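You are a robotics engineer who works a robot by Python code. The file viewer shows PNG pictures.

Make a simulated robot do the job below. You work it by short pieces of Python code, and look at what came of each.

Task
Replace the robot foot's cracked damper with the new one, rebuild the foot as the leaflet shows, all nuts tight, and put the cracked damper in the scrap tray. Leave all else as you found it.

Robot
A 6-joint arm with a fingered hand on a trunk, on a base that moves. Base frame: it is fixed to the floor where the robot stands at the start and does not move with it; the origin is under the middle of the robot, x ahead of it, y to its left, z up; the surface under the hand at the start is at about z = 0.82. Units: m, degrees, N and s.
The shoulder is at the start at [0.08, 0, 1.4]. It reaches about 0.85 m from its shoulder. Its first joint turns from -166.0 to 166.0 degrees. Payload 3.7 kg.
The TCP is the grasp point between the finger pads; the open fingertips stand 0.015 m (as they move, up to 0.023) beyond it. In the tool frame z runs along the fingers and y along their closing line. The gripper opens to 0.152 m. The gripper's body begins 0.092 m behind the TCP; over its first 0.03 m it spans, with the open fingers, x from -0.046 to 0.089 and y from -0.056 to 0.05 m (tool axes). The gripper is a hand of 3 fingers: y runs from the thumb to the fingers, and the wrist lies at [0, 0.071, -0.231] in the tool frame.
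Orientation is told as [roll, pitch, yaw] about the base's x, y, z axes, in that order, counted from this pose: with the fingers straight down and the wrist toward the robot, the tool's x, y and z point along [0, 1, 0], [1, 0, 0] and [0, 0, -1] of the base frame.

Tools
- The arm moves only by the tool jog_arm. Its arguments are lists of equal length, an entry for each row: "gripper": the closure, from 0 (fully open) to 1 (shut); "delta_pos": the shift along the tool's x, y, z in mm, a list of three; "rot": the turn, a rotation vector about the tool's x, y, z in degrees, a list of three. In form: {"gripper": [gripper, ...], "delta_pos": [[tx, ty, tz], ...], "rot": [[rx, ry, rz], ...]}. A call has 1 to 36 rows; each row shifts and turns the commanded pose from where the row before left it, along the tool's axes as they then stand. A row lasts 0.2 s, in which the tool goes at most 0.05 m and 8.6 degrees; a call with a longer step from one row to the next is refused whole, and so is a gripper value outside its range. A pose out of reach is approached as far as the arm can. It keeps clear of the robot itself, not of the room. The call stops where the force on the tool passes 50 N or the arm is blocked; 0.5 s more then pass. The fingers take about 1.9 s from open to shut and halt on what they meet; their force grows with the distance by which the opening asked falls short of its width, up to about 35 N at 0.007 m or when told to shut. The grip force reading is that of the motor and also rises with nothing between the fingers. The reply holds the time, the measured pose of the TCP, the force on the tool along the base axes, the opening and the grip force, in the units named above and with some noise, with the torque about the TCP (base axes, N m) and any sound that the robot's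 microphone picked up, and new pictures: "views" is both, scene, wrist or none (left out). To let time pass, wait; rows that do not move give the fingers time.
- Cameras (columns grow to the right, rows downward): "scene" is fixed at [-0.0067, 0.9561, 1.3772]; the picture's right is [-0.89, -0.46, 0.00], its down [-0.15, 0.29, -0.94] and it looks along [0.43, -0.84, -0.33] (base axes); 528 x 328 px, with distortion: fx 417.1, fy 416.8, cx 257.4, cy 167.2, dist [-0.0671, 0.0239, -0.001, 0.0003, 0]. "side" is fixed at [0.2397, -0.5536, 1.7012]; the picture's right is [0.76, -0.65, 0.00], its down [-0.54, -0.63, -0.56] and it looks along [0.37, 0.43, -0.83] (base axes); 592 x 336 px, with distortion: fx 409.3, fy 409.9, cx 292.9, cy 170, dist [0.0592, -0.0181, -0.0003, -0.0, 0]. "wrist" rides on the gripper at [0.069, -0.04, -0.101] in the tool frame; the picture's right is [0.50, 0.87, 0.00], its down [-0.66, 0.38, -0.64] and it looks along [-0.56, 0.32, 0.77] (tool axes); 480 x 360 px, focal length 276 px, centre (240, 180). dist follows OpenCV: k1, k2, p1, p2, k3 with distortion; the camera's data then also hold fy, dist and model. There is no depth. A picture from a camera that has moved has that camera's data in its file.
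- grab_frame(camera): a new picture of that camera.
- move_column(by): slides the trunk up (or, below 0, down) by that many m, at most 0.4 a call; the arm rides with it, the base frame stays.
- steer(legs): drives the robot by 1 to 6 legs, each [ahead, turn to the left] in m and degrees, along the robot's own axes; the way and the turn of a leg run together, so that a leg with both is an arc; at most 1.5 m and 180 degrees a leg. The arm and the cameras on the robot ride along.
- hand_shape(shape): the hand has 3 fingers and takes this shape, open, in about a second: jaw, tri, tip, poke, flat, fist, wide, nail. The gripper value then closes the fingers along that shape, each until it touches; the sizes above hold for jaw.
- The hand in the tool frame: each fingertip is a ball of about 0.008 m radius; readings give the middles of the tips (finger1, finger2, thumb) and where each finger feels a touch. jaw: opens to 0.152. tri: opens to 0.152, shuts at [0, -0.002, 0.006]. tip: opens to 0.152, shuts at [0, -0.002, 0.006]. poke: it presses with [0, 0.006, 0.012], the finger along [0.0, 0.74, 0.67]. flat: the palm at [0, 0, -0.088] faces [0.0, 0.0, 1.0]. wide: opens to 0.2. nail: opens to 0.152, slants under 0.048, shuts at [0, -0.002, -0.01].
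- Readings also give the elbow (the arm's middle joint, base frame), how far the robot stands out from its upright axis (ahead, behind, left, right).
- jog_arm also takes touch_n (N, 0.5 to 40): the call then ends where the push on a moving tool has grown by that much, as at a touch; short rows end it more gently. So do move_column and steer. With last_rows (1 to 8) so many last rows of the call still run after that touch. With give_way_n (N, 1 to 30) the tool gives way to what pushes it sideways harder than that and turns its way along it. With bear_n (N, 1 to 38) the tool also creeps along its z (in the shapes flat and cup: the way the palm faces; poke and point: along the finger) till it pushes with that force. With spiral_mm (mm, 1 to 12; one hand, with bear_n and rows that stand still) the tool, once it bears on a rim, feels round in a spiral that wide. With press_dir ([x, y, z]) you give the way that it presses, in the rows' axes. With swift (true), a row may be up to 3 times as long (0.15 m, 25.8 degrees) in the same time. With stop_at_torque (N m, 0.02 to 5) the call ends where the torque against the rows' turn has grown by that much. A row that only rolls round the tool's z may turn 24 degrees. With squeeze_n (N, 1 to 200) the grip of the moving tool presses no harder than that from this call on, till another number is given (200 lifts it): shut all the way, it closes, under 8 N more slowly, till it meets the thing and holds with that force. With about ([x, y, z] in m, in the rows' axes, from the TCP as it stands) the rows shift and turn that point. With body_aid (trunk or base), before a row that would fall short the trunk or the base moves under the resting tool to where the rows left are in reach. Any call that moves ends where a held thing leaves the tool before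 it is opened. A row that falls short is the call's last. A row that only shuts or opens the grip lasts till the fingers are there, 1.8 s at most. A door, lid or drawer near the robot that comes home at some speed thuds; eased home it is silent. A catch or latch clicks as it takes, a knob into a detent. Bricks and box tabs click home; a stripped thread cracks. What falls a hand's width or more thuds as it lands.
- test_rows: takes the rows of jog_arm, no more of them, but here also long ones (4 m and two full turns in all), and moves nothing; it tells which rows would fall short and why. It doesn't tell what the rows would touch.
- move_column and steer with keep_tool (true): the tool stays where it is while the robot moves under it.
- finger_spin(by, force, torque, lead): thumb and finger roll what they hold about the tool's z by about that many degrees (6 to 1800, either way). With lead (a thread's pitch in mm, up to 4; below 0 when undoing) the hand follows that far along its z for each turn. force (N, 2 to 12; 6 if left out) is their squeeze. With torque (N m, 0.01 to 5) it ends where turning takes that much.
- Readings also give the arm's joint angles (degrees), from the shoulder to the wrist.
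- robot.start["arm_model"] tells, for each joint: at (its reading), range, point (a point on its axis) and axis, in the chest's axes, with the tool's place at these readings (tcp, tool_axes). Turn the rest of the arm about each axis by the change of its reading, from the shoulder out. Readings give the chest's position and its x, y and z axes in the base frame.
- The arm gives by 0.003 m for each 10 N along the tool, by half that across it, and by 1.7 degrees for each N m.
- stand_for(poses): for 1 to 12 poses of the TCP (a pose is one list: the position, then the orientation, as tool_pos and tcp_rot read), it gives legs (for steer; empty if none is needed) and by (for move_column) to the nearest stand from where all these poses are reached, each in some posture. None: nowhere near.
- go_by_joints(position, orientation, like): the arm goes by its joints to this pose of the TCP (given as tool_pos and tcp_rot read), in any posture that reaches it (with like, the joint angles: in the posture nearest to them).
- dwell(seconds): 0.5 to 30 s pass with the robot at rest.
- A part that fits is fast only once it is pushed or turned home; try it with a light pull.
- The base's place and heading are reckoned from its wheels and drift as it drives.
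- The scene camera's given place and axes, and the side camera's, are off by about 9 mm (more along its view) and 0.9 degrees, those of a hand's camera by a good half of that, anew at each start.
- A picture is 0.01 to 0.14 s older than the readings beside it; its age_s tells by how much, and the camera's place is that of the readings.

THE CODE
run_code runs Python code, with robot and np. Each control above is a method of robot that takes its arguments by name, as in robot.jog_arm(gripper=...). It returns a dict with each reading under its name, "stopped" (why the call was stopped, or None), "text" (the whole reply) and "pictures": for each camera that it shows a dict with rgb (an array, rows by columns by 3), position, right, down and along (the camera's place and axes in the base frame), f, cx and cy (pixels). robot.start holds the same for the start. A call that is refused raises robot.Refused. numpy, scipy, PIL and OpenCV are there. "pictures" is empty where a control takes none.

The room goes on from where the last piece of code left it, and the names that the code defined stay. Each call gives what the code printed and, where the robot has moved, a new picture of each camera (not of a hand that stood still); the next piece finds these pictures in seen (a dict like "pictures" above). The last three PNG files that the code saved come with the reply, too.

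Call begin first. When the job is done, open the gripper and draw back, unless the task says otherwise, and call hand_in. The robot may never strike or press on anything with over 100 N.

Request:
begin()

```text
The code runs in /workdir/runs/start0.
time_s: 0.0
tool_pos: [0.5364, 0.2643, 1.027]
tcp_rot: [0.2, -0.2, 0.0]
force: [-0.6, -0.7, 0.7]
ft_torque: [-0.01, 0.0, 0.02]
width: 0.1518
grasp_force: 0.0
shape: jaw
fingertips: [[0.0726, 0.0417, 0.0053], [-0.0725, 0.0415, 0.0066], [-0.0003, -0.0838, 0.0057]]
joint angles: [-26.6, 74.0, 0.0, 5.7, 18.6, -115.2, 29.2]
elbow: [0.3811, 0.151, 1.3406]
trunk travel left (down, up): [-0.76, 0.08]
robot x, y, heading: [-0.0011, -0.0013, -0.0]
stands out: [0.667, 0.268, 0.36, 0.304]
chest position: [-0.001, -0.0006, 1.4008]
chest axes: [[1.0, 0.0, 0.0], [0.0, 1.0, -0.0001], [0.0, 0.0001, 1.0]]
at 0 s; pictures: scene, wrist, side
```

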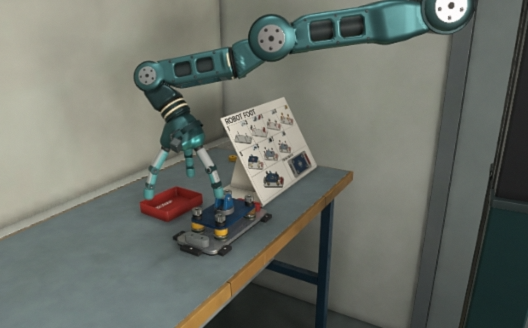

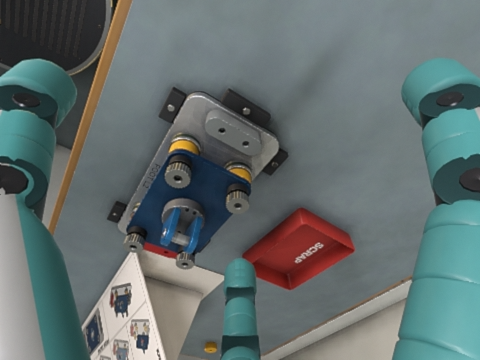

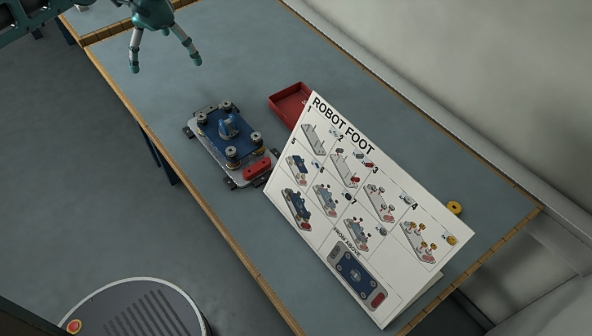

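```python
from PIL import Image
import cv2, json
print({k:v for k,v in robot.start.items() if k!='pictures'})
for c,p in robot.start['pictures'].items():
    print(c,{k:v for k,v in p.items() if k!='rgb'})
def save(name,rgb,box=None,s=3):
    im=Image.fromarray(rgb)
    if box: im=im.crop(box)
    im=im.resize((int(im.width*s),int(im.height*s)),Image.LANCZOS); im.save(name)
P=robot.start['pictures']
save('a.png',P['side']['rgb'],(260,80,490,336),4.5)
save('b.png',P['scene']['rgb'],(120,80,340,270),5)
save('c.png',P['wrist']['rgb'],(70,70,370,360),4)
```

```text
{'stopped': None, 'text': 'time_s: 0.0\ntool_pos: [0.5364, 0.2643, 1.027]\ntcp_rot: [0.2, -0.2, 0.0]\nforce: [-0.6, -0.7, 0.7]\nft_torque: [-0.01, 0.0, 0.02]\nwidth: 0.1518\ngrasp_force: 0.0\nshape: jaw\nfingertips: [[0.0726, 0.0417, 0.0053], [-0.0725, 0.0415, 0.0066], [-0.0003, -0.0838, 0.0057]]\njoint angles: [-26.6, 74.0, 0.0, 5.7, 18.6, -115.2, 29.2]\nelbow: [0.3811, 0.151, 1.3406]\ntrunk travel left (down, up): [-0.76, 0.08]\nrobot x, y, heading: [-0.0011, -0.0013, -0.0]\nstands out: [0.667, 0.268, 0.36, 0.304]\nchest position: [-0.001, -0.0006, 1.4008]\nchest axes: [[1.0, 0.0, 0.0], [0.0, 1.0, -0.0001], [0.0, 0.0001, 1.0]]', 'time_s': 0.0, 'tool_pos': [0.5364, 0.2643, 1.027], 'tcp_rot': [0.2, -0.2, 0.0], 'force': [-0.6, -0.7, 0.7], 'ft_torque': [-0.01, 0.0, 0.02], 'width': 0.1518, 'grasp_force': 0.0, 'shape': 'jaw', 'fingertips': [[0.0726, 0.0417, 0.0053], [-0.0725, 0.0415, 0.0066], [-0.0003, -0.0838, 0.0057]], 'joint angles': [-26.6, 74.0, 0.0, 5.7, 18.6, -115.2, 29.2], 'elbow': [0.3811, 0.151, 1.3406], 'trunk travel left (down, up)': [-0.76, 0.08], 'robot x, y, heading': [-0.0011, -0.0013, -0.0], 'stands out': [0.667, 0.268, 0.36, 0.304], 'chest position': [-0.001, -0.0006, 1.4008], 'chest axes': [[1.0, 0.0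, 0.0], [0.0, 1.0, -0.0001], [0.0, 0.0001, 1.0]], 'arm_model': {'at': [-26.6, 74.03, 0.0, 5.69, 18.56, -115.17, 29.16], 'range': [[-164.0, 164.0], [-66.0, 124.0], [0.0, 0.0], [2.0, 147.0], [-164.0, 164.0], [-115.0, 55.0], [-172.0, 172.0]], 'point': [[0.0799, -0.0001, 0.0983], [0.0799, -0.0001, 0.0001], [0.168, 0.0439, -0.0281], [0.3819, 0.1511, -0.0601], [0.45, 0.1852, -0.1096], [0.6066, 0.2637, -0.1413], [0.5618, 0.2638, -0.1951]], 'axis': [[0.0, 0.0001, -1.0], [0.4478, -0.8941, -0.0001], [0.0, 0.0, 0.0], [0.4478, -0.8941, -0.0001], [0.8798, 0.4407, -0.1785], [0.3737, -0.873, -0.3133], [-0.6401, 0.0017, -0.7683]], 'slides': [False, False, False, False, False, False, False], 'tcp': [0.5367, 0.2641, -0.3721], 'tool_axes': [[0.0007, 1.0, 0.0017], [1.0, -0.0007, 0.0035], [0.0035, 0.0017, -1.0]]}}
scene {'position': array([-0.0067,  0.9561,  1.3772]), 'right': array([-0.8887, -0.4584,  0.    ]), 'down': array([-0.1521,  0.295 , -0.9433]), 'along': array([ 0.4324, -0.8384, -0.3319]), 'f': 417.1, 'cx': 257.4, 'cy': 167.2, 'fy': 416.8, 'dist': array([-0.0671,  0.0239, -0.001 ,  0.0003,  0.    ]), 'model': 'radial', 'age_s': 0.041}
wrist {'position': array([0.4965, 0.3335, 1.1288]), 'right': array([0.8654, 0.5011, 0.0038]), 'down': array([ 0.3812, -0.6632,  0.6441]), 'along': array([ 0.3253, -0.5559, -0.7649]), 'f': 276.1, 'cx': 240.0, 'cy': 180.0, 'age_s': 0.037}
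side {'position': array([ 0.2397, -0.5536,  1.7012]), 'right': array([ 0.7575, -0.6528,  0.    ]), 'down': array([-0.5397, -0.6262, -0.5628]), 'along': array([ 0.3674,  0.4263, -0.8266]), 'f': 409.3, 'cx': 292.9, 'cy': 170.0, 'fy': 409.9, 'dist': array([ 0.0592, -0.0181, -0.0003, -0.    ,  0.    ]), 'model': 'radial', 'age_s': 0.019}
at 0 s; pictures: a.png, b.png, c.png
```

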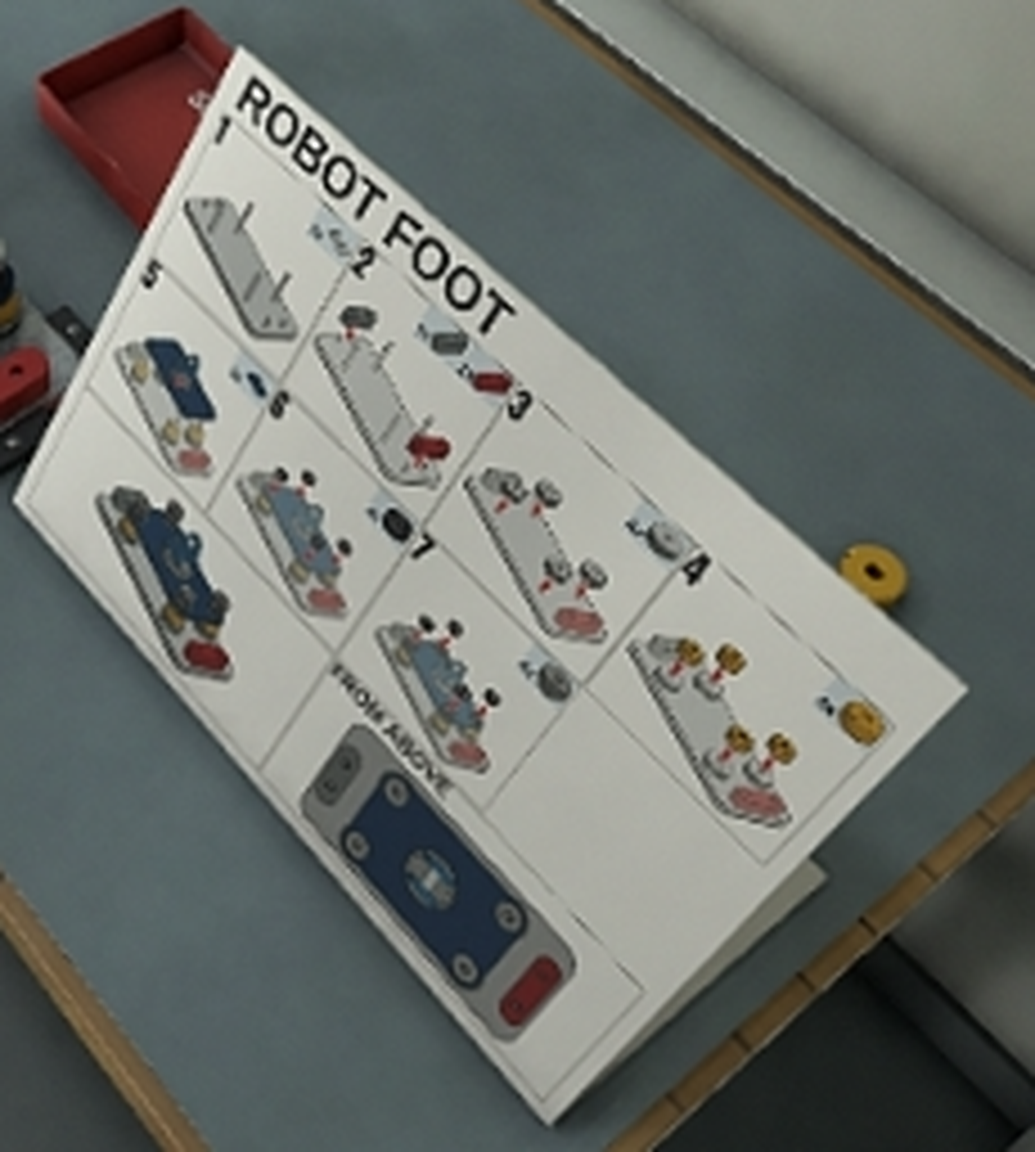

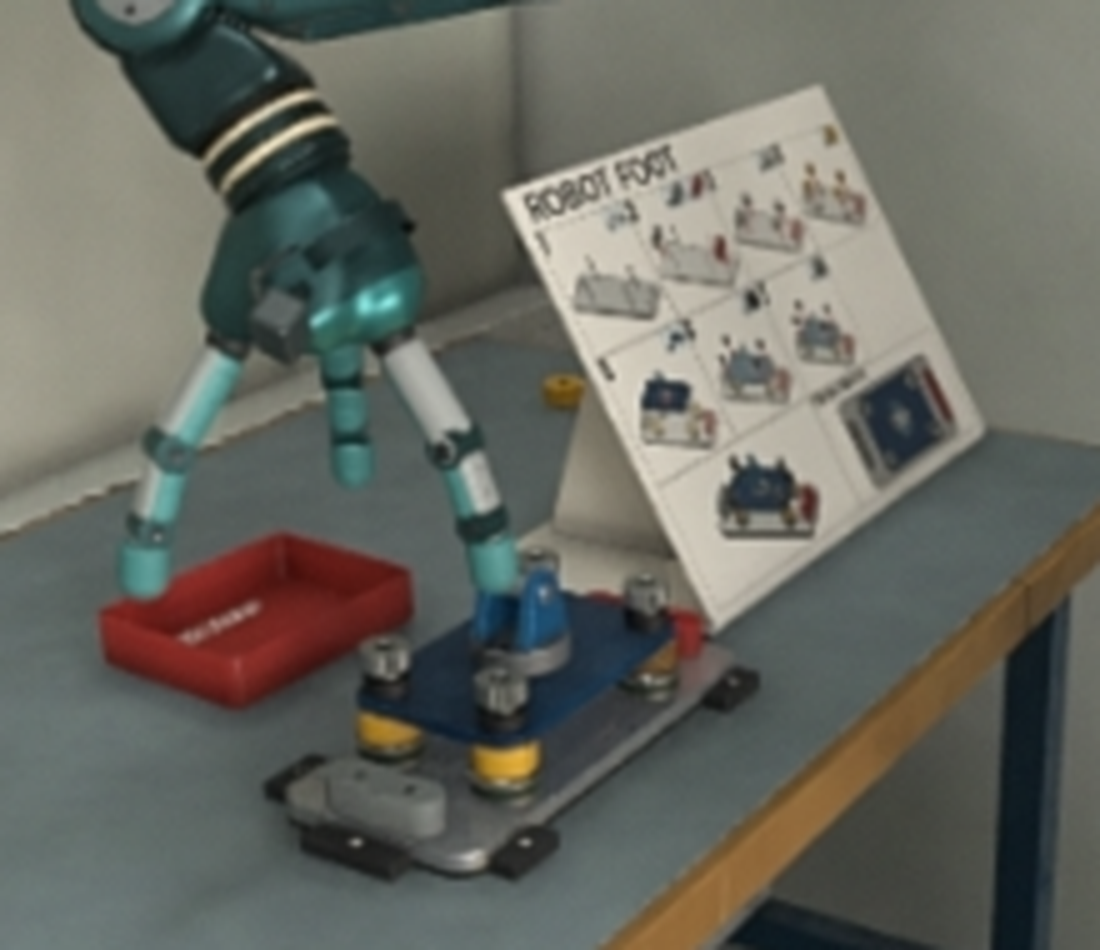

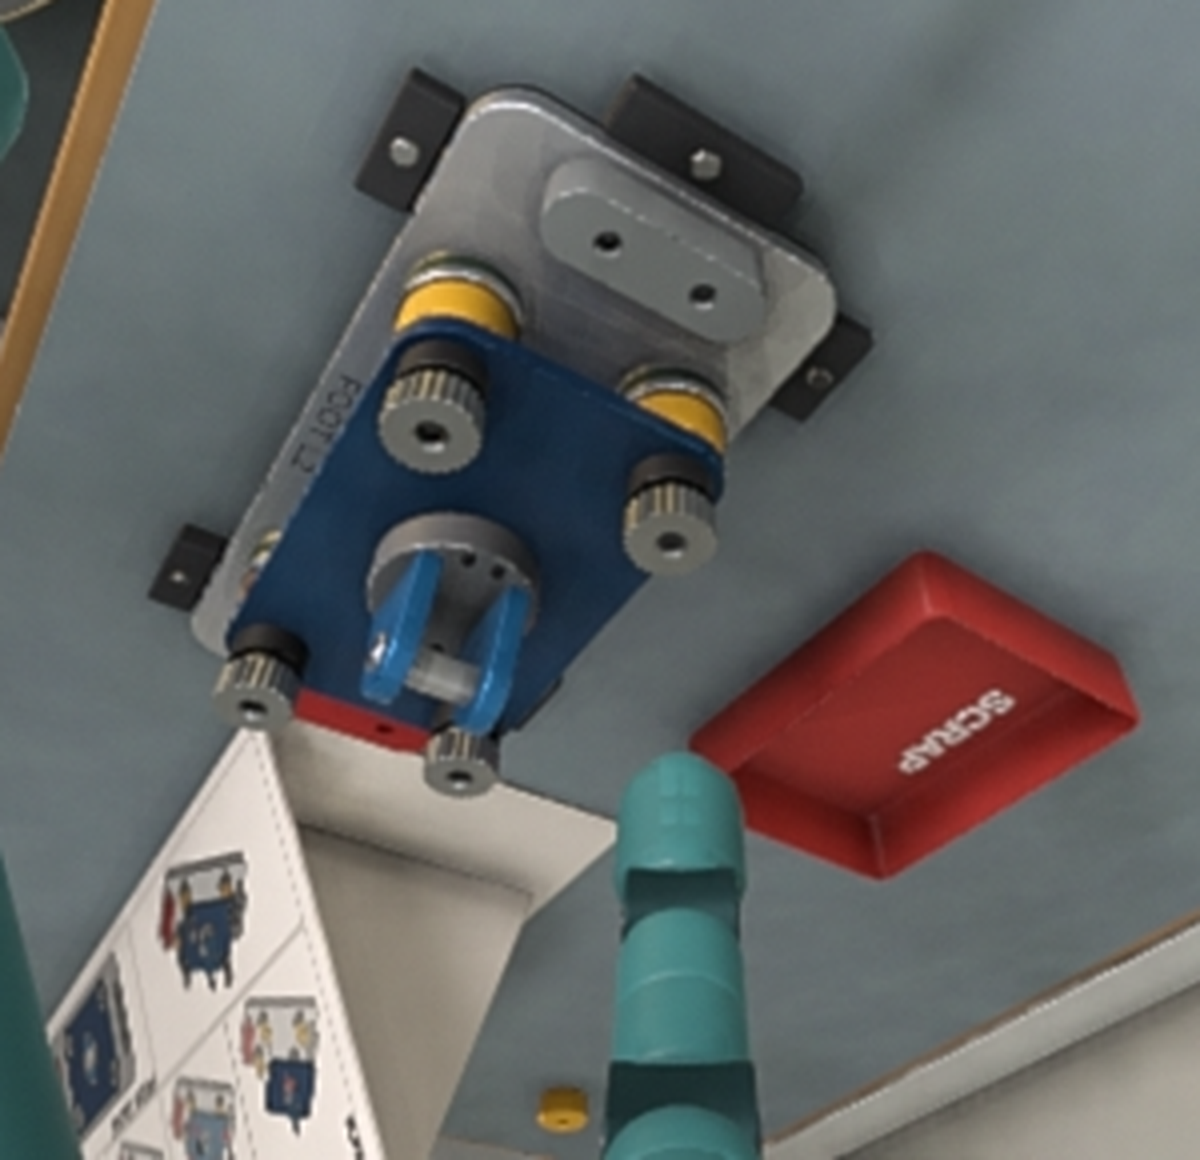

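```python
from scipy.spatial.transform import Rotation as Rot
R0=np.array([[0,1,0],[1,0,0],[0,0,-1.]]).T
def Rof(rpy): return Rot.from_euler('xyz',rpy,degrees=True).as_matrix()@R0
def rpyof(R): return Rot.from_matrix(R@R0.T).as_euler('xyz',degrees=True)
def Kof(p): return np.array([[p['f'],0,p['cx']],[0,p.get('fy',p['f']),p['cy']],[0,0,1.]])
def ray(p,uv):
    d=p.get('dist',np.zeros(5))
    n=cv2.undistortPoints(np.array([[uv]],float),Kof(p),np.array(d,float))[0,0]
    v=n[0]*np.array(p['right'])+n[1]*np.array(p['down'])+np.array(p['along'])
    return np.array(p['position']),v/np.linalg.norm(v)
def onz(p,uv,z):
    o,v=ray(p,uv); return o+v*(z-o[2])/v[2]
def proj(p,X):
    X=np.atleast_2d(X)-np.array(p['position'])
    C=np.stack([X@p['right'],X@p['down'],X@p['along']],1)
    uv,_=cv2.projectPoints(C,np.zeros(3),np.zeros(3),Kof(p),np.array(p.get('dist',np.zeros(5)),float))
    return uv[:,0]
def tri(obs):
    A=np.zeros((3,3));b=np.zeros(3)
    rs=[ray(p,uv) for p,uv in obs]
    for o,v in rs:
        M=np.eye(3)-np.outer(v,v);A+=M;b+=M@o
    X=np.linalg.solve(A,b)
    return X,[round(float(np.linalg.norm(np.cross(X-o,v))),4) for o,v in rs]
np.set_printoptions(precision=4,suppress=True)
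S,W,D=P['scene'],P['wrist'],P['side']
print('nut near-left',tri([(S,(220.4,217)),(W,(178,178)),(D,(201,118))]))
print('nut far-left',tri([(S,(197,211)),(W,(237.5,205.5)),(D,(227,105))]))
print('nut near-right',tri([(S,(249,197.5)),(W,(133.5,247)),(D,(231,151))]))
print('nut far-right',tri([(S,(227.5,191.5)),(W,(185,264)),(D,(256,136))]))
print('damper',tri([(S,(232.5,156.5)),(W,(210.5,349)),(D,(454.5,207))]))
print('leaf TL',tri([(S,(220.5,118)),(D,(313,90))]))
print('leaf TR',tri([(S,(284.5,97)),(D,(475,233))]))
print('leaf BL',tri([(S,(263,205)),(D,(263,191)),(W,(133,252))]))
print('leaf BR',tri([(S,(318,166)),(D,(382,330))]))
for uv in [(301,208),(354,249),(290,289),(243,256)]: print('tray',onz(W,uv,0.845))
for uv in [(80,45),(300,335),(543,207),(280,0)]: print('table',onz(D,uv,0.82))
```

```text
nut near-left (array([0.527 , 0.1369, 0.8992]), [0.0033, 0.0076, 0.0048])
nut far-left (array([0.6039, 0.1323, 0.8985]), [0.0037, 0.007, 0.0036])
nut near-right (array([ 0.5201, -0.0028,  0.9022]), [0.0049, 0.0075, 0.0035])
nut far-right (array([ 0.5943, -0.0054,  0.9041]), [0.0057, 0.0081, 0.0031])
damper (array([ 0.8409, -0.4425,  0.8477]), [0.01, 0.0108, 0.002])
leaf TL (array([ 0.6731, -0.115 ,  1.093 ]), [0.001, 0.001])
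leaf TR (array([ 0.6427, -0.5256,  1.1003]), [0.0038, 0.0038])
leaf BL (array([ 0.5302, -0.1097,  0.8366]), [0.0076, 0.004, 0.0103])
leaf BR (array([ 0.496 , -0.5194,  0.8429]), [0.0083, 0.0083])
tray [0.722  0.1254 0.845 ]
tray [0.863 0.091 0.845]
tray [ 0.8485 -0.0711  0.845 ]
tray [ 0.7088 -0.0206  0.845 ]
table [0.43   0.7143 0.82  ]
table [ 0.378  -0.4151  0.82  ]
table [ 1.0175 -0.5743  0.82  ]
table [1.0764 0.488  0.82  ]
at 0 s; pictures: none, as the robot has not moved
```

```python
import time
ST={'r':robot.start,'g':0.0}
def upd(r):
    if 'tool_pos' in r: ST['r']=r
    return r
def pose(): 
    r=ST['r']; return np.array(r['tool_pos']),Rof(r['tcp_rot'])
def rows_to(p0,Ra,p1,Rb,step=0.03,astep=7,n=None):
    rv=Rot.from_matrix(Ra.T@Rb).as_rotvec()
    d=np.array(p1)-p0
    if n is None: n=int(max(1,np.ceil(np.linalg.norm(d)/step),np.ceil(np.degrees(np.linalg.norm(rv))/astep)))
    dp=[];ro=[];R=Ra.copy()
    for i in range(n):
        dp.append((R.T@d/n*1000).tolist()); ro.append(np.degrees(rv/n).tolist())
        R=R@Rot.from_rotvec(rv/n).as_matrix()
    return dp,ro
def path_rows(wps,step=0.03,astep=7):
    p,R=pose();dp=[];ro=[]
    for q,rp in wps:
        Rb=R if rp is None else (rp if np.shape(rp)==(3,3) else Rof(rp))
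        a,b=rows_to(p,R,q,Rb,step,astep);dp+=a;ro+=b;p=np.array(q,float);R=Rb
    return dp,ro
def test(wps):
    dp,ro=path_rows(wps,step=0.1,astep=20)
    r=robot.test_rows(gripper=[ST['g']]*len(dp),delta_pos=dp,rot=ro)
    return r['text']
def brief(r):
    print('pos',r['tool_pos'],'rot',r['tcp_rot'],'F',r['force'],'T',r['ft_torque'],'w',r['width'],'gf',r['grasp_force'],'stop',r['stopped'])
def go(wps,g=None,step=0.03,astep=7,quiet=False,**kw):
    if g is not None: ST['g']=g
    dp,ro=path_rows(wps,step,astep)
    for i in range(0,len(dp),36):
        r=upd(robot.jog_arm(gripper=[ST['g']]*len(dp[i:i+36]),delta_pos=dp[i:i+36],rot=ro[i:i+36],**kw))
        if r['stopped']: break
    if not quiet or r['stopped']: brief(r)
    return r
print(test([([0.45,0.2,1.1],[0,-20,0]),([0.40,-0.05,1.1],[0,-20,0]),([0.42,-0.28,1.08],Rot.from_euler('y',-20,degrees=True).as_matrix()@Rof([0,0,55]))]))
print(robot.stand_for(poses=[[0.84,-0.44,0.83,0,0,0]])['text'])
for yaw in (-90,-45,45,90,180): print(yaw,robot.stand_for(poses=[[0.84,-0.44,0.83,0,0,yaw]])['text'])
for yaw in (0,-90,-45,45,90,180): print(yaw,robot.stand_for(poses=[[0.6,0.135,0.83,0,0,yaw],[0.6,0.135,0.98,0,0,yaw],[0.52,0.0,0.98,0,0,yaw],[0.78,0.03,0.9,0,0,yaw]])['text'])
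```

```text
would fall short: row 1, 2, 3, 4, 5, 6, 7, 8 (row 1: joint 3, 5 at its end (1 is at the shoulder); short by 0.064 m and 10.0 degrees; no clear posture reaches the last pose from here; it does with the base -0.2 m ahead and 0.0 to the left; it does with the tool turned by [-8.0, -12.0, -3.0] degrees about the base axes; with body_aid the robot looks for a place from which the rows are in reach)
fingertips at the last pose, as now bent (base frame): [[0.388, -0.204, 1.064], [0.501, -0.287, 1.105], [0.377, -0.349, 1.06]]
legs: None
by: None
-90 legs: None
by: None
-45 legs: None
by: None
45 legs: [[0.0, -21.8], [0.4039, 0.0], [0.0, 21.8]]
by: -0.1
90 legs: [[0.0, -21.8], [0.4039, 0.0], [0.0, 21.8]]
by: -0.2
180 legs: [[0.0, -36.9], [0.375, 0.0], [0.0, 36.9]]
by: -0.2
0 legs: None
by: None
-90 legs: [[0.0, -26.6], [0.3354, 0.0], [0.0, 11.6]]
by: 0.0
-45 legs: None
by: None
45 legs: None
by: None
90 legs: [[0.0, 38.7], [0.4802, 0.0], [0.0, -38.7]]
by: 0.0
180 legs: [[0.0, -26.6], [0.3354, 0.0], [0.0, 26.6]]
by: 0.0
at 0 s; pictures: scene, wrist, side
```

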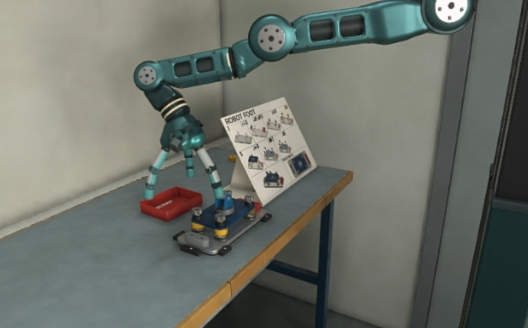

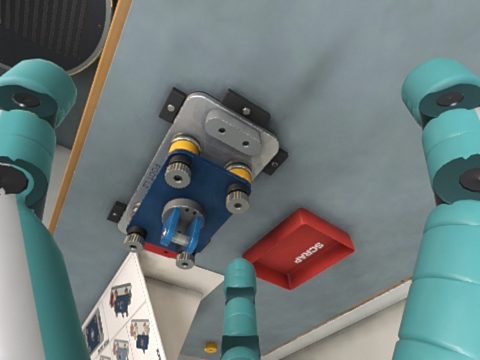

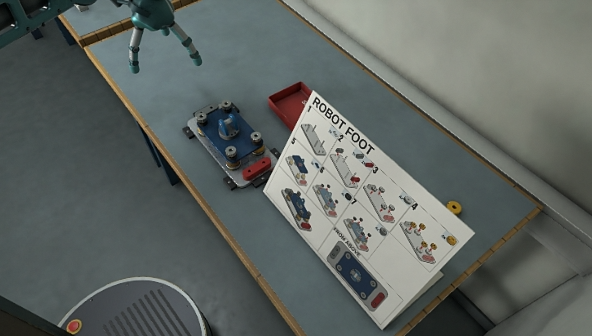

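```python
from scipy.optimize import least_squares
AM=robot.start['arm_model']
q0=np.array(AM['at']);PT=np.array(AM['point']);AX=np.array(AM['axis']);RG=np.array(AM['range'])
TA=np.array(AM['tool_axes']).T
def fk(q,full=False):
    R=np.eye(3);t=np.zeros(3);pts=[]
    for i in range(7):
        pts.append(R@PT[i]+t)
        if i==2: continue
        a=AX[i]/np.linalg.norm(AX[i])
        Ri=Rot.from_rotvec(a*np.radians(q[i]-q0[i])).as_matrix()
        t=R@(PT[i]-Ri@PT[i])+t;R=R@Ri
    if full: return R@np.array(AM['tcp'])+t,R@TA,np.array(pts)
    return R@np.array(AM['tcp'])+t,R@TA
idx=[0,1,3,4,5,6]
def ik(p,R,qs,chest=(0,0,1.4),head=0):
    Rz=Rot.from_euler('z',head,degrees=True).as_matrix()
    pc=Rz.T@(np.array(p)-np.array(chest));Rc=Rz.T@R
    def f(x):
        q=np.zeros(7);q[idx]=x
        a,b=fk(q)
        return np.r_[(a-pc)*1000,np.degrees(Rot.from_matrix(b@Rc.T).as_rotvec())*3]
    x0=np.clip(np.array(qs,float)[idx],RG[idx,0]+.01,RG[idx,1]-.01)
    s=least_squares(f,x0,bounds=(RG[idx,0],RG[idx,1]),max_nfev=60)
    q=np.zeros(7);q[idx]=s.x
    return q.round(0),round(float(np.linalg.norm(s.fun)),1)
t=time.time()
for zc in (1.4,1.25):
  for p in ([0.56,0.065,0.9],[0.56,0.065,0.83],[0.78,0.03,0.88]):
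    qs=q0.copy();print(zc,p)
    for yaw in (0,30,60,90,120,150,180):
        q,e=ik(p,Rof([0,0,yaw]),qs,(0,0,zc));qs=q
        print('  ',yaw,q,e)
print(time.time()-t)
```

```text
1.4 [0.56, 0.065, 0.9]
   0 [  -7.   58.    0.   13.    5. -110.    7.] 5.6
   30 [ -11.   58.    0.   13.  -13. -108.  -19.] 3.4
   60 [-14.  62.   0.   2. -28. -95. -41.] 5.3
   90 [-16.  62.   0.   2. -39. -85. -63.] 22.4
   120 [-17.  61.   0.   2. -43. -72. -86.] 43.0
   150 [ -15.   61.    0.    2.  -37.  -56. -116.] 62.5
   180 [  -9.   61.    0.    2.  -10.  -44. -164.] 73.6
1.4 [0.56, 0.065, 0.83]
   0 [ -7.  52.   0.  13.   4. -98.   6.] 25.9
   30 [-10.  52.   0.  13. -13. -97. -17.] 23.9
   60 [-14.  51.   0.  13. -28. -91. -40.] 13.9
   90 [-16.  55.   0.   2. -40. -74. -57.] 0.4
   120 [-16.  54.   0.   2. -47. -61. -78.] 20.1
   150 [ -15.   54.    0.    2.  -45.  -44. -106.] 39.0
   180 [  -9.   54.    0.    2.  -14.  -29. -160.] 50.0
1.4 [0.78, 0.03, 0.88]
   0 [ -2.  60.   0.  13.   1. -81.   2.] 133.6
   30 [ -4.  60.   0.  13. -16. -78. -21.] 130.0
   60 [ -6.  59.   0.  14. -32. -70. -42.] 118.8
   90 [ -7.  58.   0.  14. -43. -58. -63.] 102.5
   120 [ -6.  57.   0.  14. -49. -43. -84.] 84.8
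   150 [  -5.   56.    0.   13.  -44.  -27. -113.] 70.5
   180 [  -3.   56.    0.   13.   -7.  -17. -172.] 64.3
1.25 [0.56, 0.065, 0.9]
   0 [  -7.   75.    0.    2.    5. -115.    9.] 48.7
   30 [ -10.   75.    0.    2.  -14. -115.  -25.] 42.7
   60 [ -14.   76.    0.    2.  -30. -115.  -51.] 35.0
   90 [ -16.   76.    0.    2.  -39. -104.  -76.] 53.0
   120 [ -16.   76.    0.    2.  -40.  -90. -101.] 74.2
   150 [ -14.   76.    0.    2.  -30.  -77. -130.] 93.4
   180 [  -9.   77.    0.    2.   -7.  -68. -169.] 103.9
1.25 [0.56, 0.065, 0.83]
   0 [  -7.   70.    0.    2.    5. -115.    7.] 10.5
   30 [ -11.   70.    0.    2.  -13. -113.  -20.] 12.7
   60 [ -14.   70.    0.    2.  -29. -107.  -46.] 23.6
   90 [-16.  69.   0.   2. -38. -96. -70.] 41.3
   120 [-17.  69.   0.   2. -41. -82. -94.] 62.4
   150 [ -15.   69.    0.    2.  -33.  -68. -125.] 81.9
   180 [  -9.   70.    0.    2.   -8.  -58. -167.] 92.8
1.25 [0.78, 0.03, 0.88]
   0 [ -2.  73.   0.  13.   2. -99.   2.] 103.9
   30 [ -5.  72.   0.  13. -17. -96. -25.] 99.8
   60 [ -7.  72.   0.  14. -31. -87. -50.] 87.0
   90 [ -8.  71.   0.  14. -40. -74. -74.] 68.5
   120 [ -7.  71.   0.  14. -41. -60. -99.] 48.3
   150 [  -6.   70.    0.   13.  -30.  -45. -130.] 31.9
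   180 [  -3.   71.    0.   12.   -6.  -37. -172.] 25.4
1.5730822086334229
at 0 s; pictures: none, as the robot has not moved
```

```python
for q4 in (2,13,40,90):
    q=q0.copy();q[0]=0;q[3]=q4;a,b,pts=fk(q,True);print(q4,pts[3],pts[5],np.linalg.norm(pts[5]-pts[1]))
def ikb(p,R,chest=(0,0,1.4),head=0,yaw=0):
    best=None
    for s in ([0,45,0,50,0,-80,-yaw],[0,20,0,80,-30*np.sign(yaw),-60,-yaw*.8]):
        q,e=ik(p,R,s,chest,head)
        if best is None or e<best[1]-0.1: best=(q,e)
    return best
for ch in ((0,0,1.4),(0,0,1.25),(0,0,1.1),(0.15,0,1.4),(0.15,0,1.25)):
  for p in ([0.56,0.065,0.95],[0.56,0.065,0.83],[0.78,0.03,0.88]):
    print(ch,p)
    for yaw in (0,60,90,120,170):
        print('  ',yaw,*ikb(p,Rof([0,0,yaw]),ch,0,yaw))
```

```text
2 [ 0.4176 -0.0001 -0.0601] [ 0.6632 -0.0001 -0.1573] 0.6041875966277437
13 [ 0.4176 -0.0001 -0.0601] [ 0.6772 -0.0001 -0.1087] 0.6071791063264734
40 [ 0.4176 -0.0001 -0.0601] [ 0.671  -0.0001  0.0145] 0.5912830868236878
90 [ 0.4176 -0.0001 -0.0601] [ 0.5234 -0.0001  0.1819] 0.47929063809793776
(0, 0, 1.4) [0.56, 0.065, 0.95]
   0 [  -7.   68.    0.    2.    5. -111.    7.] 4.5
   60 [ -14.   54.    0.   31.  -31. -115.  -53.] 16.0
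   90 [ -16.   38.    0.   66.  -41. -111.  -87.] 0.0
   120 [ -16.   31.    0.   79.  -39.  -96. -113.] 0.0
   170 [ -11.   23.    0.   92.  -13.  -78. -161.] 0.0
(0, 0, 1.4) [0.56, 0.065, 0.83]
   0 [ -7.  52.   0.  13.   4. -98.   6.] 25.9
   60 [-14.  51.   0.  13. -28. -91. -40.] 13.9
   90 [-16.  44.   0.  26. -38. -85. -66.] 0.0
   120 [-16.  31.   0.  52. -40. -76. -97.] 0.0
   170 [ -11.   21.    0.   69.  -16.  -53. -154.] 0.0
(0, 0, 1.4) [0.78, 0.03, 0.88]
   0 [ -2.  60.   0.  13.   1. -81.   2.] 133.6
   60 [ -6.  59.   0.  13. -32. -70. -42.] 118.8
   90 [ -7.  58.   0.  14. -43. -58. -63.] 102.5
   120 [ -6.  57.   0.  14. -49. -43. -84.] 84.8
   170 [  -3.   56.    0.   13.  -24.  -19. -147.] 65.2
(0, 0, 1.25) [0.56, 0.065, 0.95]
   0 [  -7.   79.    0.    2.    6. -115.   11.] 77.9
   60 [ -13.   80.    0.    2.  -31. -115.  -57.] 47.4
   90 [ -18.   42.    0.   86.  -54. -115. -110.] 52.0
   120 [ -16.   41.    0.   94.  -44. -115. -131.] 3.0
   170 [ -11.   36.    0.  106.  -14. -104. -167.] 0.0
(0, 0, 1.25) [0.56, 0.065, 0.83]
   0 [  -7.   70.    0.    2.    5. -115.    7.] 10.5
   60 [ -14.   62.    0.   19.  -30. -115.  -51.] 25.0
   90 [ -16.   39.    0.   71.  -43. -115.  -91.] 0.0
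   120 [ -16.   32.    0.   83.  -39. -101. -117.] 0.0
   170 [ -11.   25.    0.   96.  -13.  -83. -162.] 0.0
(0, 0, 1.25) [0.78, 0.03, 0.88]
   0 [ -2.  73.   0.  13.   2. -99.   2.] 103.9
   60 [ -7.  72.   0.  13. -31. -87. -50.] 87.0
   90 [ -8.  71.   0.  14. -40. -74. -74.] 68.5
   120 [ -7.  71.   0.  14. -41. -60. -99.] 48.3
   170 [  -4.   70.    0.   13.  -13.  -39. -159.] 25.8
(0, 0, 1.1) [0.56, 0.065, 0.95]
   0 [  -9.   92.    0.    2.    9. -115.   22.] 149.2
   60 [ -11.   95.    0.    2.  -35. -115.  -75.] 91.0
   90 [ -23.   54.    0.   93.  -75. -115. -132.] 84.3
   120 [ -21.   55.    0.   96.  -59. -115. -148.] 48.7
   170 [ -12.   53.    0.  107.  -18. -115. -172.] 31.5
(0, 0, 1.1) [0.56, 0.065, 0.83]
   0 [  -8.   81.    0.    2.    6. -115.   13.] 94.3
   60 [ -12.   83.    0.    2.  -32. -115.  -61.] 57.0
   90 [ -19.   43.    0.   89.  -58. -115. -115.] 61.5
   120 [ -17.   44.    0.   95.  -46. -115. -134.] 14.7
   170 [ -11.   40.    0.  107.  -14. -108. -168.] 0.0
(0, 0, 1.1) [0.78, 0.03, 0.88]
   0 [  -2.   86.    0.   13.    2. -113.    3.] 96.2
   60 [  -7.   85.    0.   14.  -33. -100.  -57.] 78.1
   90 [ -8.  85.   0.  14. -39. -87. -83.] 58.4
   120 [  -8.   84.    0.   13.  -37.  -73. -109.] 37.5
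   170 [  -4.   85.    0.   13.  -11.  -55. -164.] 14.8
(0.15, 0, 1.4) [0.56, 0.065, 0.95]
   0 [ -10.   59.    0.    2.    7. -115.   12.] 95.1
   60 [ -16.    1.    0.  115.  -34. -115.  -67.] 86.2
   90 [ -21.    7.    0.  112.  -44. -115.  -94.] 38.4
   120 [ -23.    8.    0.  115.  -43. -111. -117.] 0.0
   170 [ -17.    0.    0.  125.  -17.  -88. -159.] 0.0
(0.15, 0, 1.4) [0.56, 0.065, 0.83]
   0 [  -9.   41.    0.   23.    6. -115.    9.] 45.6
   60 [ -18.   13.    0.   79.  -29. -115.  -52.] 23.8
   90 [ -22.   10.    0.   86.  -39. -109.  -76.] 0.0
   120 [ -23.    4.    0.   94.  -40.  -91. -100.] 0.0
   170 [ -17.   -5.    0.  103.  -19.  -63. -150.] 0.0
(0.15, 0, 1.4) [0.78, 0.03, 0.88]
   0 [ -3.  58.   0.  13.   2. -99.   3.] 46.6
   60 [ -9.  57.   0.  13. -30. -89. -46.] 31.6
   90 [-10.  56.   0.  14. -40. -77. -68.] 14.0
   120 [-10.  46.   0.  34. -40. -70. -99.] 0.0
   170 [  -5.   34.    0.   58.  -12.  -54. -161.] 0.0
(0.15, 0, 1.25) [0.56, 0.065, 0.95]
   0 [ -11.  -13.    0.  145.   11. -115.   21.] 185.0
   60 [ -23.    2.    0.  138.  -54. -115.  -87.] 147.9
   90 [ -29.   13.    0.  132.  -68. -115. -120.] 96.7
   120 [ -28.   15.    0.  135.  -58. -115. -139.] 53.6
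   170 [ -18.   16.    0.  142.  -21. -115. -169.] 19.7
(0.15, 0, 1.25) [0.56, 0.065, 0.83]
   0 [ -11.   61.    0.    2.    7. -115.   15.] 114.3
   60 [ -16.    0.    0.  121.  -36. -115.  -70.] 99.3
   90 [ -22.    6.    0.  118.  -46. -115.  -98.] 51.5
   120 [ -23.   10.    0.  119.  -45. -115. -122.] 1.3
   170 [ -17.    3.    0.  129.  -17.  -95. -161.] 0.0
(0.15, 0, 1.25) [0.78, 0.03, 0.88]
   0 [  -3.   75.    0.    5.    2. -115.    3.] 18.3
   60 [  -9.   71.    0.   13.  -32. -109.  -55.] 0.9
   90 [ -10.   54.    0.   50.  -42. -108.  -92.] 0.0
   120 [ -10.   46.    0.   68.  -37.  -96. -120.] 0.0
   170 [  -5.   39.    0.   83.  -10.  -82. -167.] 0.0
at 0 s; pictures: none, as the robot has not moved
```

```python
r=upd(robot.move_column(by=0.075));brief(r)
q,e=ikb([0.54,0.26,1.08],Rof([0,0,150]),(0,0,1.475),0,130);print(q,e)
r=upd(robot.go_by_joints(position=[0.54,0.26,1.08],orientation=[0,0,150],like=q.tolist()));print(r['text'])
```

```text
pos [0.5375, 0.2641, 1.1023] rot [0.2, -0.2, -0.1] F [-0.2, 0.0, 0.3] T [-0.01, -0.02, 0.0] w 0.1518 gf 0.0 stop None
[ -37.   39.    0.   75.  -36.  -95. -123.] 0.0
time_s: 5.0
tool_pos: [0.5401, 0.2599, 1.0801]
tcp_rot: [0.0, 0.1, 150.0]
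force: [-0.3, 0.4, -0.3]
ft_torque: [0.01, 0.01, -0.01]
width: 0.1518
grasp_force: 0.0
shape: jaw
fingertips: [[0.0726, 0.0417, 0.0053], [-0.0725, 0.0415, 0.0066], [-0.0003, -0.0838, 0.0057]]
joint angles: [-36.6, 39.4, 0.0, 75.8, -36.4, -95.3, -123.4]
elbow: [0.2753, 0.1454, 1.2304]
trunk travel left (down, up): [-0.835, 0.005]
robot x, y, heading: [-0.0011, -0.0013, -0.0]
stands out: [0.625, 0.268, 0.354, 0.304]
chest position: [0.0003, -0.0003, 1.473]
chest axes: [[1.0, 0.0, 0.0], [0.0, 1.0, -0.0002], [0.0, 0.0002, 1.0]]
at 5 s; pictures: scene, wrist, side
```

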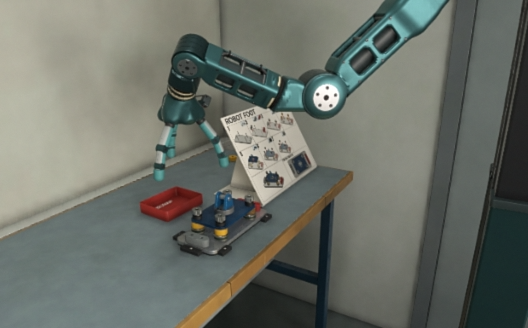

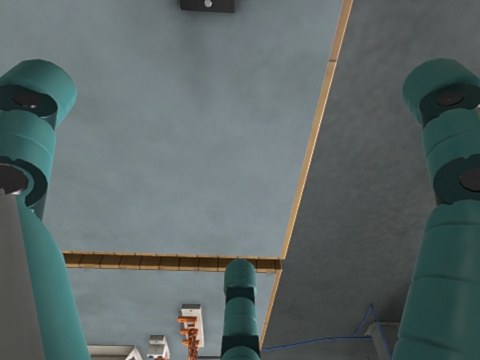

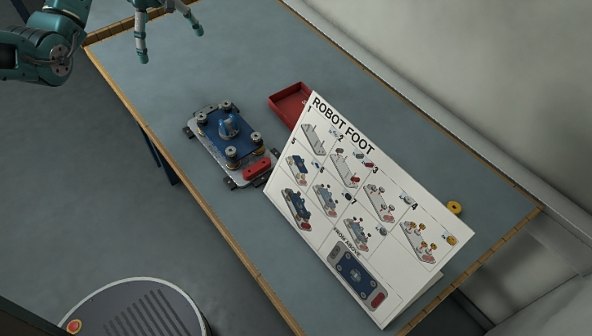

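```python
W=robot.start['pictures']['wrist'];Rs=Rof(robot.start['tcp_rot']);ps=np.array(robot.start['tool_pos'])
CP=Rs.T@(W['position']-ps); CR=Rs.T@np.stack([W['right'],W['down'],W['along']],1);print(CP,CR)
LC=np.array([0.585,-0.317,0.967]);LN=np.array([-0.873,0.07,0.487]);LN/=np.linalg.norm(LN)
def campose(C,T,roll):
    a=np.array(T)-C;a/=np.linalg.norm(a)
    r=np.cross(a,[0,0,1.]);r/=np.linalg.norm(r);d=np.cross(a,r)
    Rc=np.stack([r,d,a],1)@Rot.from_euler('z',roll,degrees=True).as_matrix()
    R=Rc@CR.T
    return C-R@CP,R
for C in ([0.36,-0.3,1.15],[0.42,-0.3,1.2],[0.40,-0.2,1.15]):
  print(C)
  for roll in range(0,360,30):
    p,R=campose(np.array(C),LC,roll)
    best=None
    for s in ([30,20,0,90,-30,-80,-120],[30,20,0,90,30,-80,120],[30,20,0,90,0,-60,0]):
        q,e=ik(p,R,s,(0,0,1.473))
        if best is None or e<best[1]-.1: best=(q,e)
    print(roll,p,rpyof(R).round(0),*best)
```

```text
[ 0.0696 -0.0395 -0.1017] [[ 0.5011 -0.661  -0.5586]
 [ 0.8654  0.3834  0.3226]
 [ 0.001  -0.6451  0.7641]]
[0.36, -0.3, 1.15]
0 [ 0.463  -0.3072  1.072 ] [ 91.  30. -94.] [  67.   21.    0.   46.  105. -105.    4.] 0.0
30 [ 0.4626 -0.3095  1.0718] [  85.   53. -117.] [ 59.   4.   0.  70. 126. -75.  18.] 0.0
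60 [ 0.4616 -0.3113  1.0706] [  50.   69. -168.] [  43.   -6.    0.   88.  -24.   37. -171.] 0.0
90 [ 0.4601 -0.312   1.069 ] [ -4.  61. 123.] [  28.   -5.    0.  100. -105.  -26.  -76.] 0.0
120 [ 0.4587 -0.3116  1.0672] [-18.  40.  93.] [  22.    5.    0.  105.  -65.  -57. -106.] 0.0
150 [ 0.4577 -0.3101  1.0657] [-17.  16.  74.] [  26.   18.    0.  101.  -50.  -86. -108.] 0.0
180 [ 0.4573 -0.3079  1.0651] [-9. -5. 56.] [  33.   31.    0.   90.  -37. -108. -101.] 0.0
210 [ 0.4577 -0.3056  1.0653] [  6. -23.  33.] [  43.   42.    0.   66.  -16. -115.  -88.] 19.2
240 [ 0.4587 -0.3038  1.0665] [ 31. -32.   2.] [  51.   56.    0.   30.    4. -115.  -73.] 13.4
270 [ 0.4602 -0.3031  1.0681] [ 57. -28. -30.] [  59.   59.    0.   13.   25. -113.  -61.] 2.2
300 [ 0.4616 -0.3035  1.0699] [ 76. -13. -56.] [  65.   54.    0.    9.   47. -115.  -47.] 9.7
330 [ 0.4626 -0.3051  1.0713] [ 87.   7. -76.] [  68.   47.    0.    5.   71. -115.  -34.] 4.7
[0.42, -0.3, 1.2]
0 [ 0.4983 -0.3075  1.0972] [  73.   29. -104.] [ 62.  16.   0.  74.  97. -90.  33.] 0.0
30 [ 0.4978 -0.3098  1.0971] [  65.   45. -134.] [  54.    2.    0.   92.  -77.   54. -136.] 0.0
60 [ 0.4964 -0.3115  1.0962] [  42.   54. -176.] [  37.   -3.    0.  102.  -82.    9. -120.] 0.0
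90 [ 0.4946 -0.3122  1.095 ] [ 15.  50. 138.] [  23.    4.    0.  104.  -64.  -35. -131.] 0.0
120 [ 0.4927 -0.3117  1.0936] [  1.  36. 103.] [  18.   18.    0.   97.  -62.  -69. -125.] 0.0
150 [ 0.4914 -0.3101  1.0926] [-1. 19. 78.] [  21.   33.    0.   82.  -58.  -95. -115.] 0.0
180 [ 0.4909 -0.3078  1.0921] [ 4.  2. 54.] [  28.   48.    0.   61.  -45. -112. -100.] 0.0
210 [ 0.4914 -0.3056  1.0923] [ 16. -10.  29.] [  37.   63.    0.   28.  -24. -115.  -78.] 0.8
240 [ 0.4928 -0.3039  1.0931] [ 32. -16.   0.] [  45.   69.    0.   13.   -1. -115.  -60.] 12.1
270 [ 0.4946 -0.3032  1.0943] [ 50. -14. -29.] [  53.   67.    0.    6.   23. -115.  -45.] 15.7
300 [ 0.4965 -0.3037  1.0957] [ 64.  -3. -56.] [  59.   62.    0.    3.   47. -115.  -30.] 5.6
330 [ 0.4978 -0.3053  1.0967] [ 72.  12. -80.] [  63.   34.    0.   51.   81. -115.   12.] 0.6
[0.4, -0.2, 1.15]
0 [ 0.4866 -0.2541  1.0705] [  90.   30. -122.] [ 45.  -4.   0.  81. 123. -58.  -7.] 0.0
30 [ 0.4851 -0.2559  1.0702] [  84.   53. -146.] [ 24.  -5.   0.  80.   1.  43. 135.] 0.0
60 [ 0.4834 -0.257   1.0691] [ 49.  68. 163.] [   8.    1.    0.   80. -126.  -57.  -79.] 0.0
90 [ 0.4818 -0.257   1.0675] [-3. 61. 96.] [   4.   11.    0.   81. -100.  -77.  -88.] 0.0
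120 [ 0.4807 -0.2559  1.0657] [-17.  39.  66.] [  7.  22.   0.  81. -82. -96. -88.] 0.0
150 [ 0.4805 -0.2541  1.0643] [-17.  17.  47.] [  14.   30.    0.   81.  -64. -112.  -83.] 0.0
180 [ 0.4811 -0.2519  1.0636] [-9. -5. 28.] [  25.   30.    0.   85.  -40. -115.  -72.] 40.0
210 [ 0.4826 -0.2501  1.0639] [  7. -22.   5.] [  39.   28.    0.   86.   -6. -115.  -53.] 63.5
240 [ 0.4843 -0.2491  1.065 ] [ 31. -31. -26.] [  49.   24.    0.   84.   26. -115.  -31.] 52.8
270 [ 0.4859 -0.2491  1.0666] [ 57. -27. -58.] [  55.   21.    0.   83.   51. -115.  -11.] 18.7
300 [ 0.487  -0.2501  1.0684] [ 76. -13. -84.] [  60.   14.    0.   81.   72. -105.   -0.] 0.0
330 [ 0.4872 -0.252   1.0698] [  86.    7. -104.] [ 58.   4.   0.  81.  93. -84.   2.] 0.0
at 5 s; pictures: none, as the robot has not moved
```

```python
SH={}
def shot(name,s=2.5,box=None,sv=True,n=1):
    fr=[robot.grab_frame(camera='wrist') for i in range(n)]
    p=dict(fr[-1]['pictures']['wrist'])
    if n>1: p['rgb']=np.mean([f['pictures']['wrist']['rgb'].astype(float) for f in fr],0).round().astype(np.uint8)
    p['tp'],p['tR']=pose(); SH[name]=p
    if sv: save(name+'.png',p['rgb'],box,s)
    return p
wps=[([0.47,0.05,1.08],[0,0,130]),([0.44,-0.15,1.08],[-8,8,100]),([0.458,-0.31,1.066],[-17,16,74])]
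tx=test(wps);print(tx)
if 'would fall short' not in tx:
    go(wps);p=shot('leaf1',sv=False,n=3)
    save('a.png',p['rgb'][::-1,::-1],None,2.8)
print(robot.grab_frame(camera='wrist').keys())
```

```text
every row is in reach
fingertips at the last pose, as now bent (base frame): [[0.401, -0.259, 1.028], [0.539, -0.287, 1.069], [0.437, -0.389, 1.083]]
pos [0.4588, -0.3099, 1.0662] rot [-17.1, 16.1, 73.9] F [-0.5, -0.1, -0.5] T [0.0, 0.0, -0.01] w 0.1518 gf 0.1 stop None
dict_keys(['stopped', 'text', 'taken', 'pictures'])
at 10 s; pictures: scene, wrist, side, a.png
```

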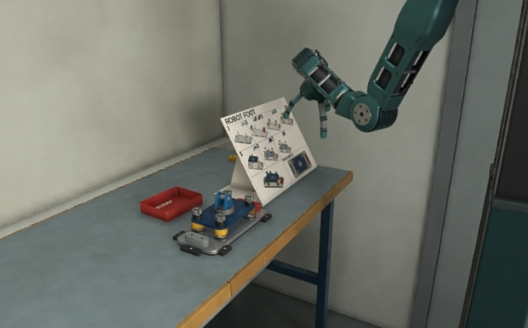

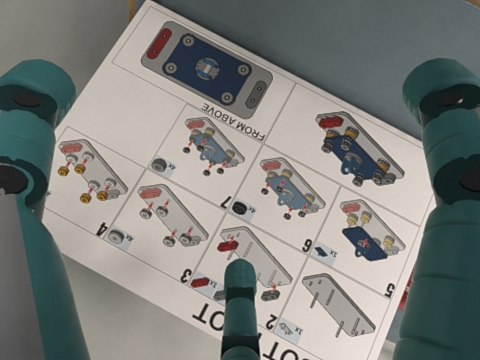

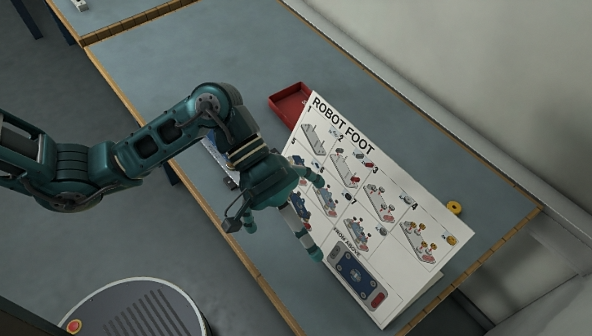

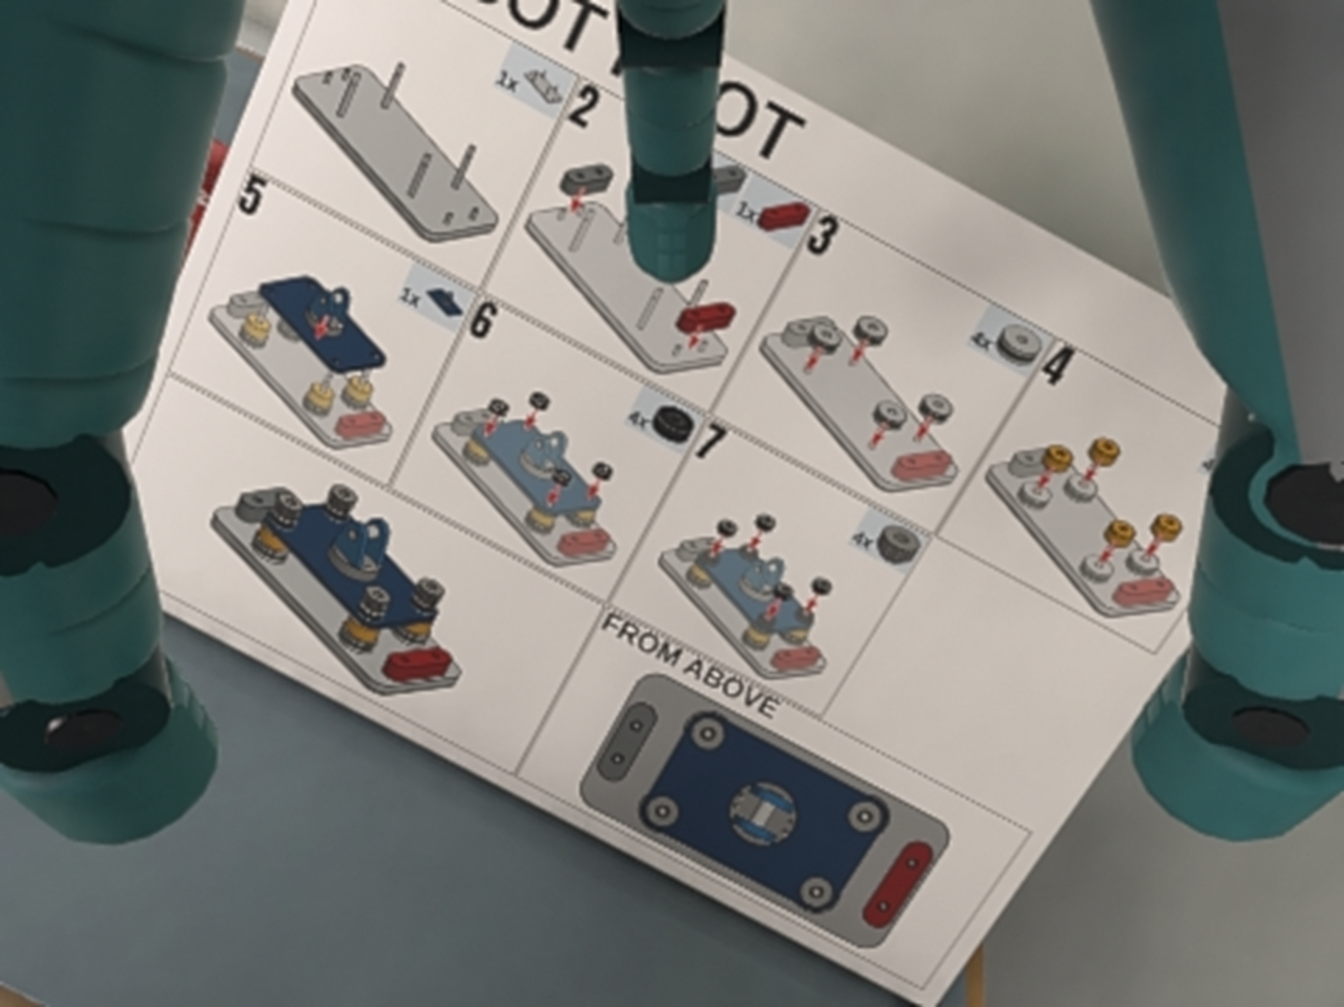

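```python
def safe_go(wps,**kw):
    tx=test(wps)
    if 'would fall short' in tx:
        print(tx);raise RuntimeError('short')
    return go(wps,**kw)
safe_go([([0.44,-0.15,1.08],[-8,8,100]),([0.47,0.03,1.04],[0,0,115])])
safe_go([([0.50,0.03,0.99],[0,0,115])]);shot('f1',n=2)
safe_go([([0.56,0.04,1.0],[0,0,150])]);shot('f2',n=2)
safe_go([([0.61,0.06,1.0],[0,0,175])]);shot('f3',n=2);print(ST['r']['joint angles'])
```

```text
pos [0.4687, 0.0298, 1.0389] rot [0.1, -0.1, 115.2] F [-0.4, 0.2, 0.0] T [-0.01, -0.01, 0.0] w 0.1518 gf 0.0 stop None
pos [0.5009, 0.0289, 0.9908] rot [-0.2, 0.0, 114.8] F [0.3, -0.4, -0.6] T [0.03, 0.0, 0.0] w 0.1518 gf 0.0 stop None
pos [0.5605, 0.04, 0.9997] rot [0.2, -0.2, 150.2] F [0.5, 0.5, 1.8] T [0.02, -0.01, -0.03] w 0.1518 gf 0.1 stop None
pos [0.6097, 0.0623, 1.0011] rot [-0.3, 0.4, 175.0] F [0.6, 0.8, -0.6] T [0.0, 0.0, -0.01] w 0.1518 gf 0.0 stop None
[-8.3, 29.9, 0.0, 75.8, -9.1, -66.4, -166.0]
at 17 s; pictures: scene, wrist, side, f1.png, f2.png, f3.png
```

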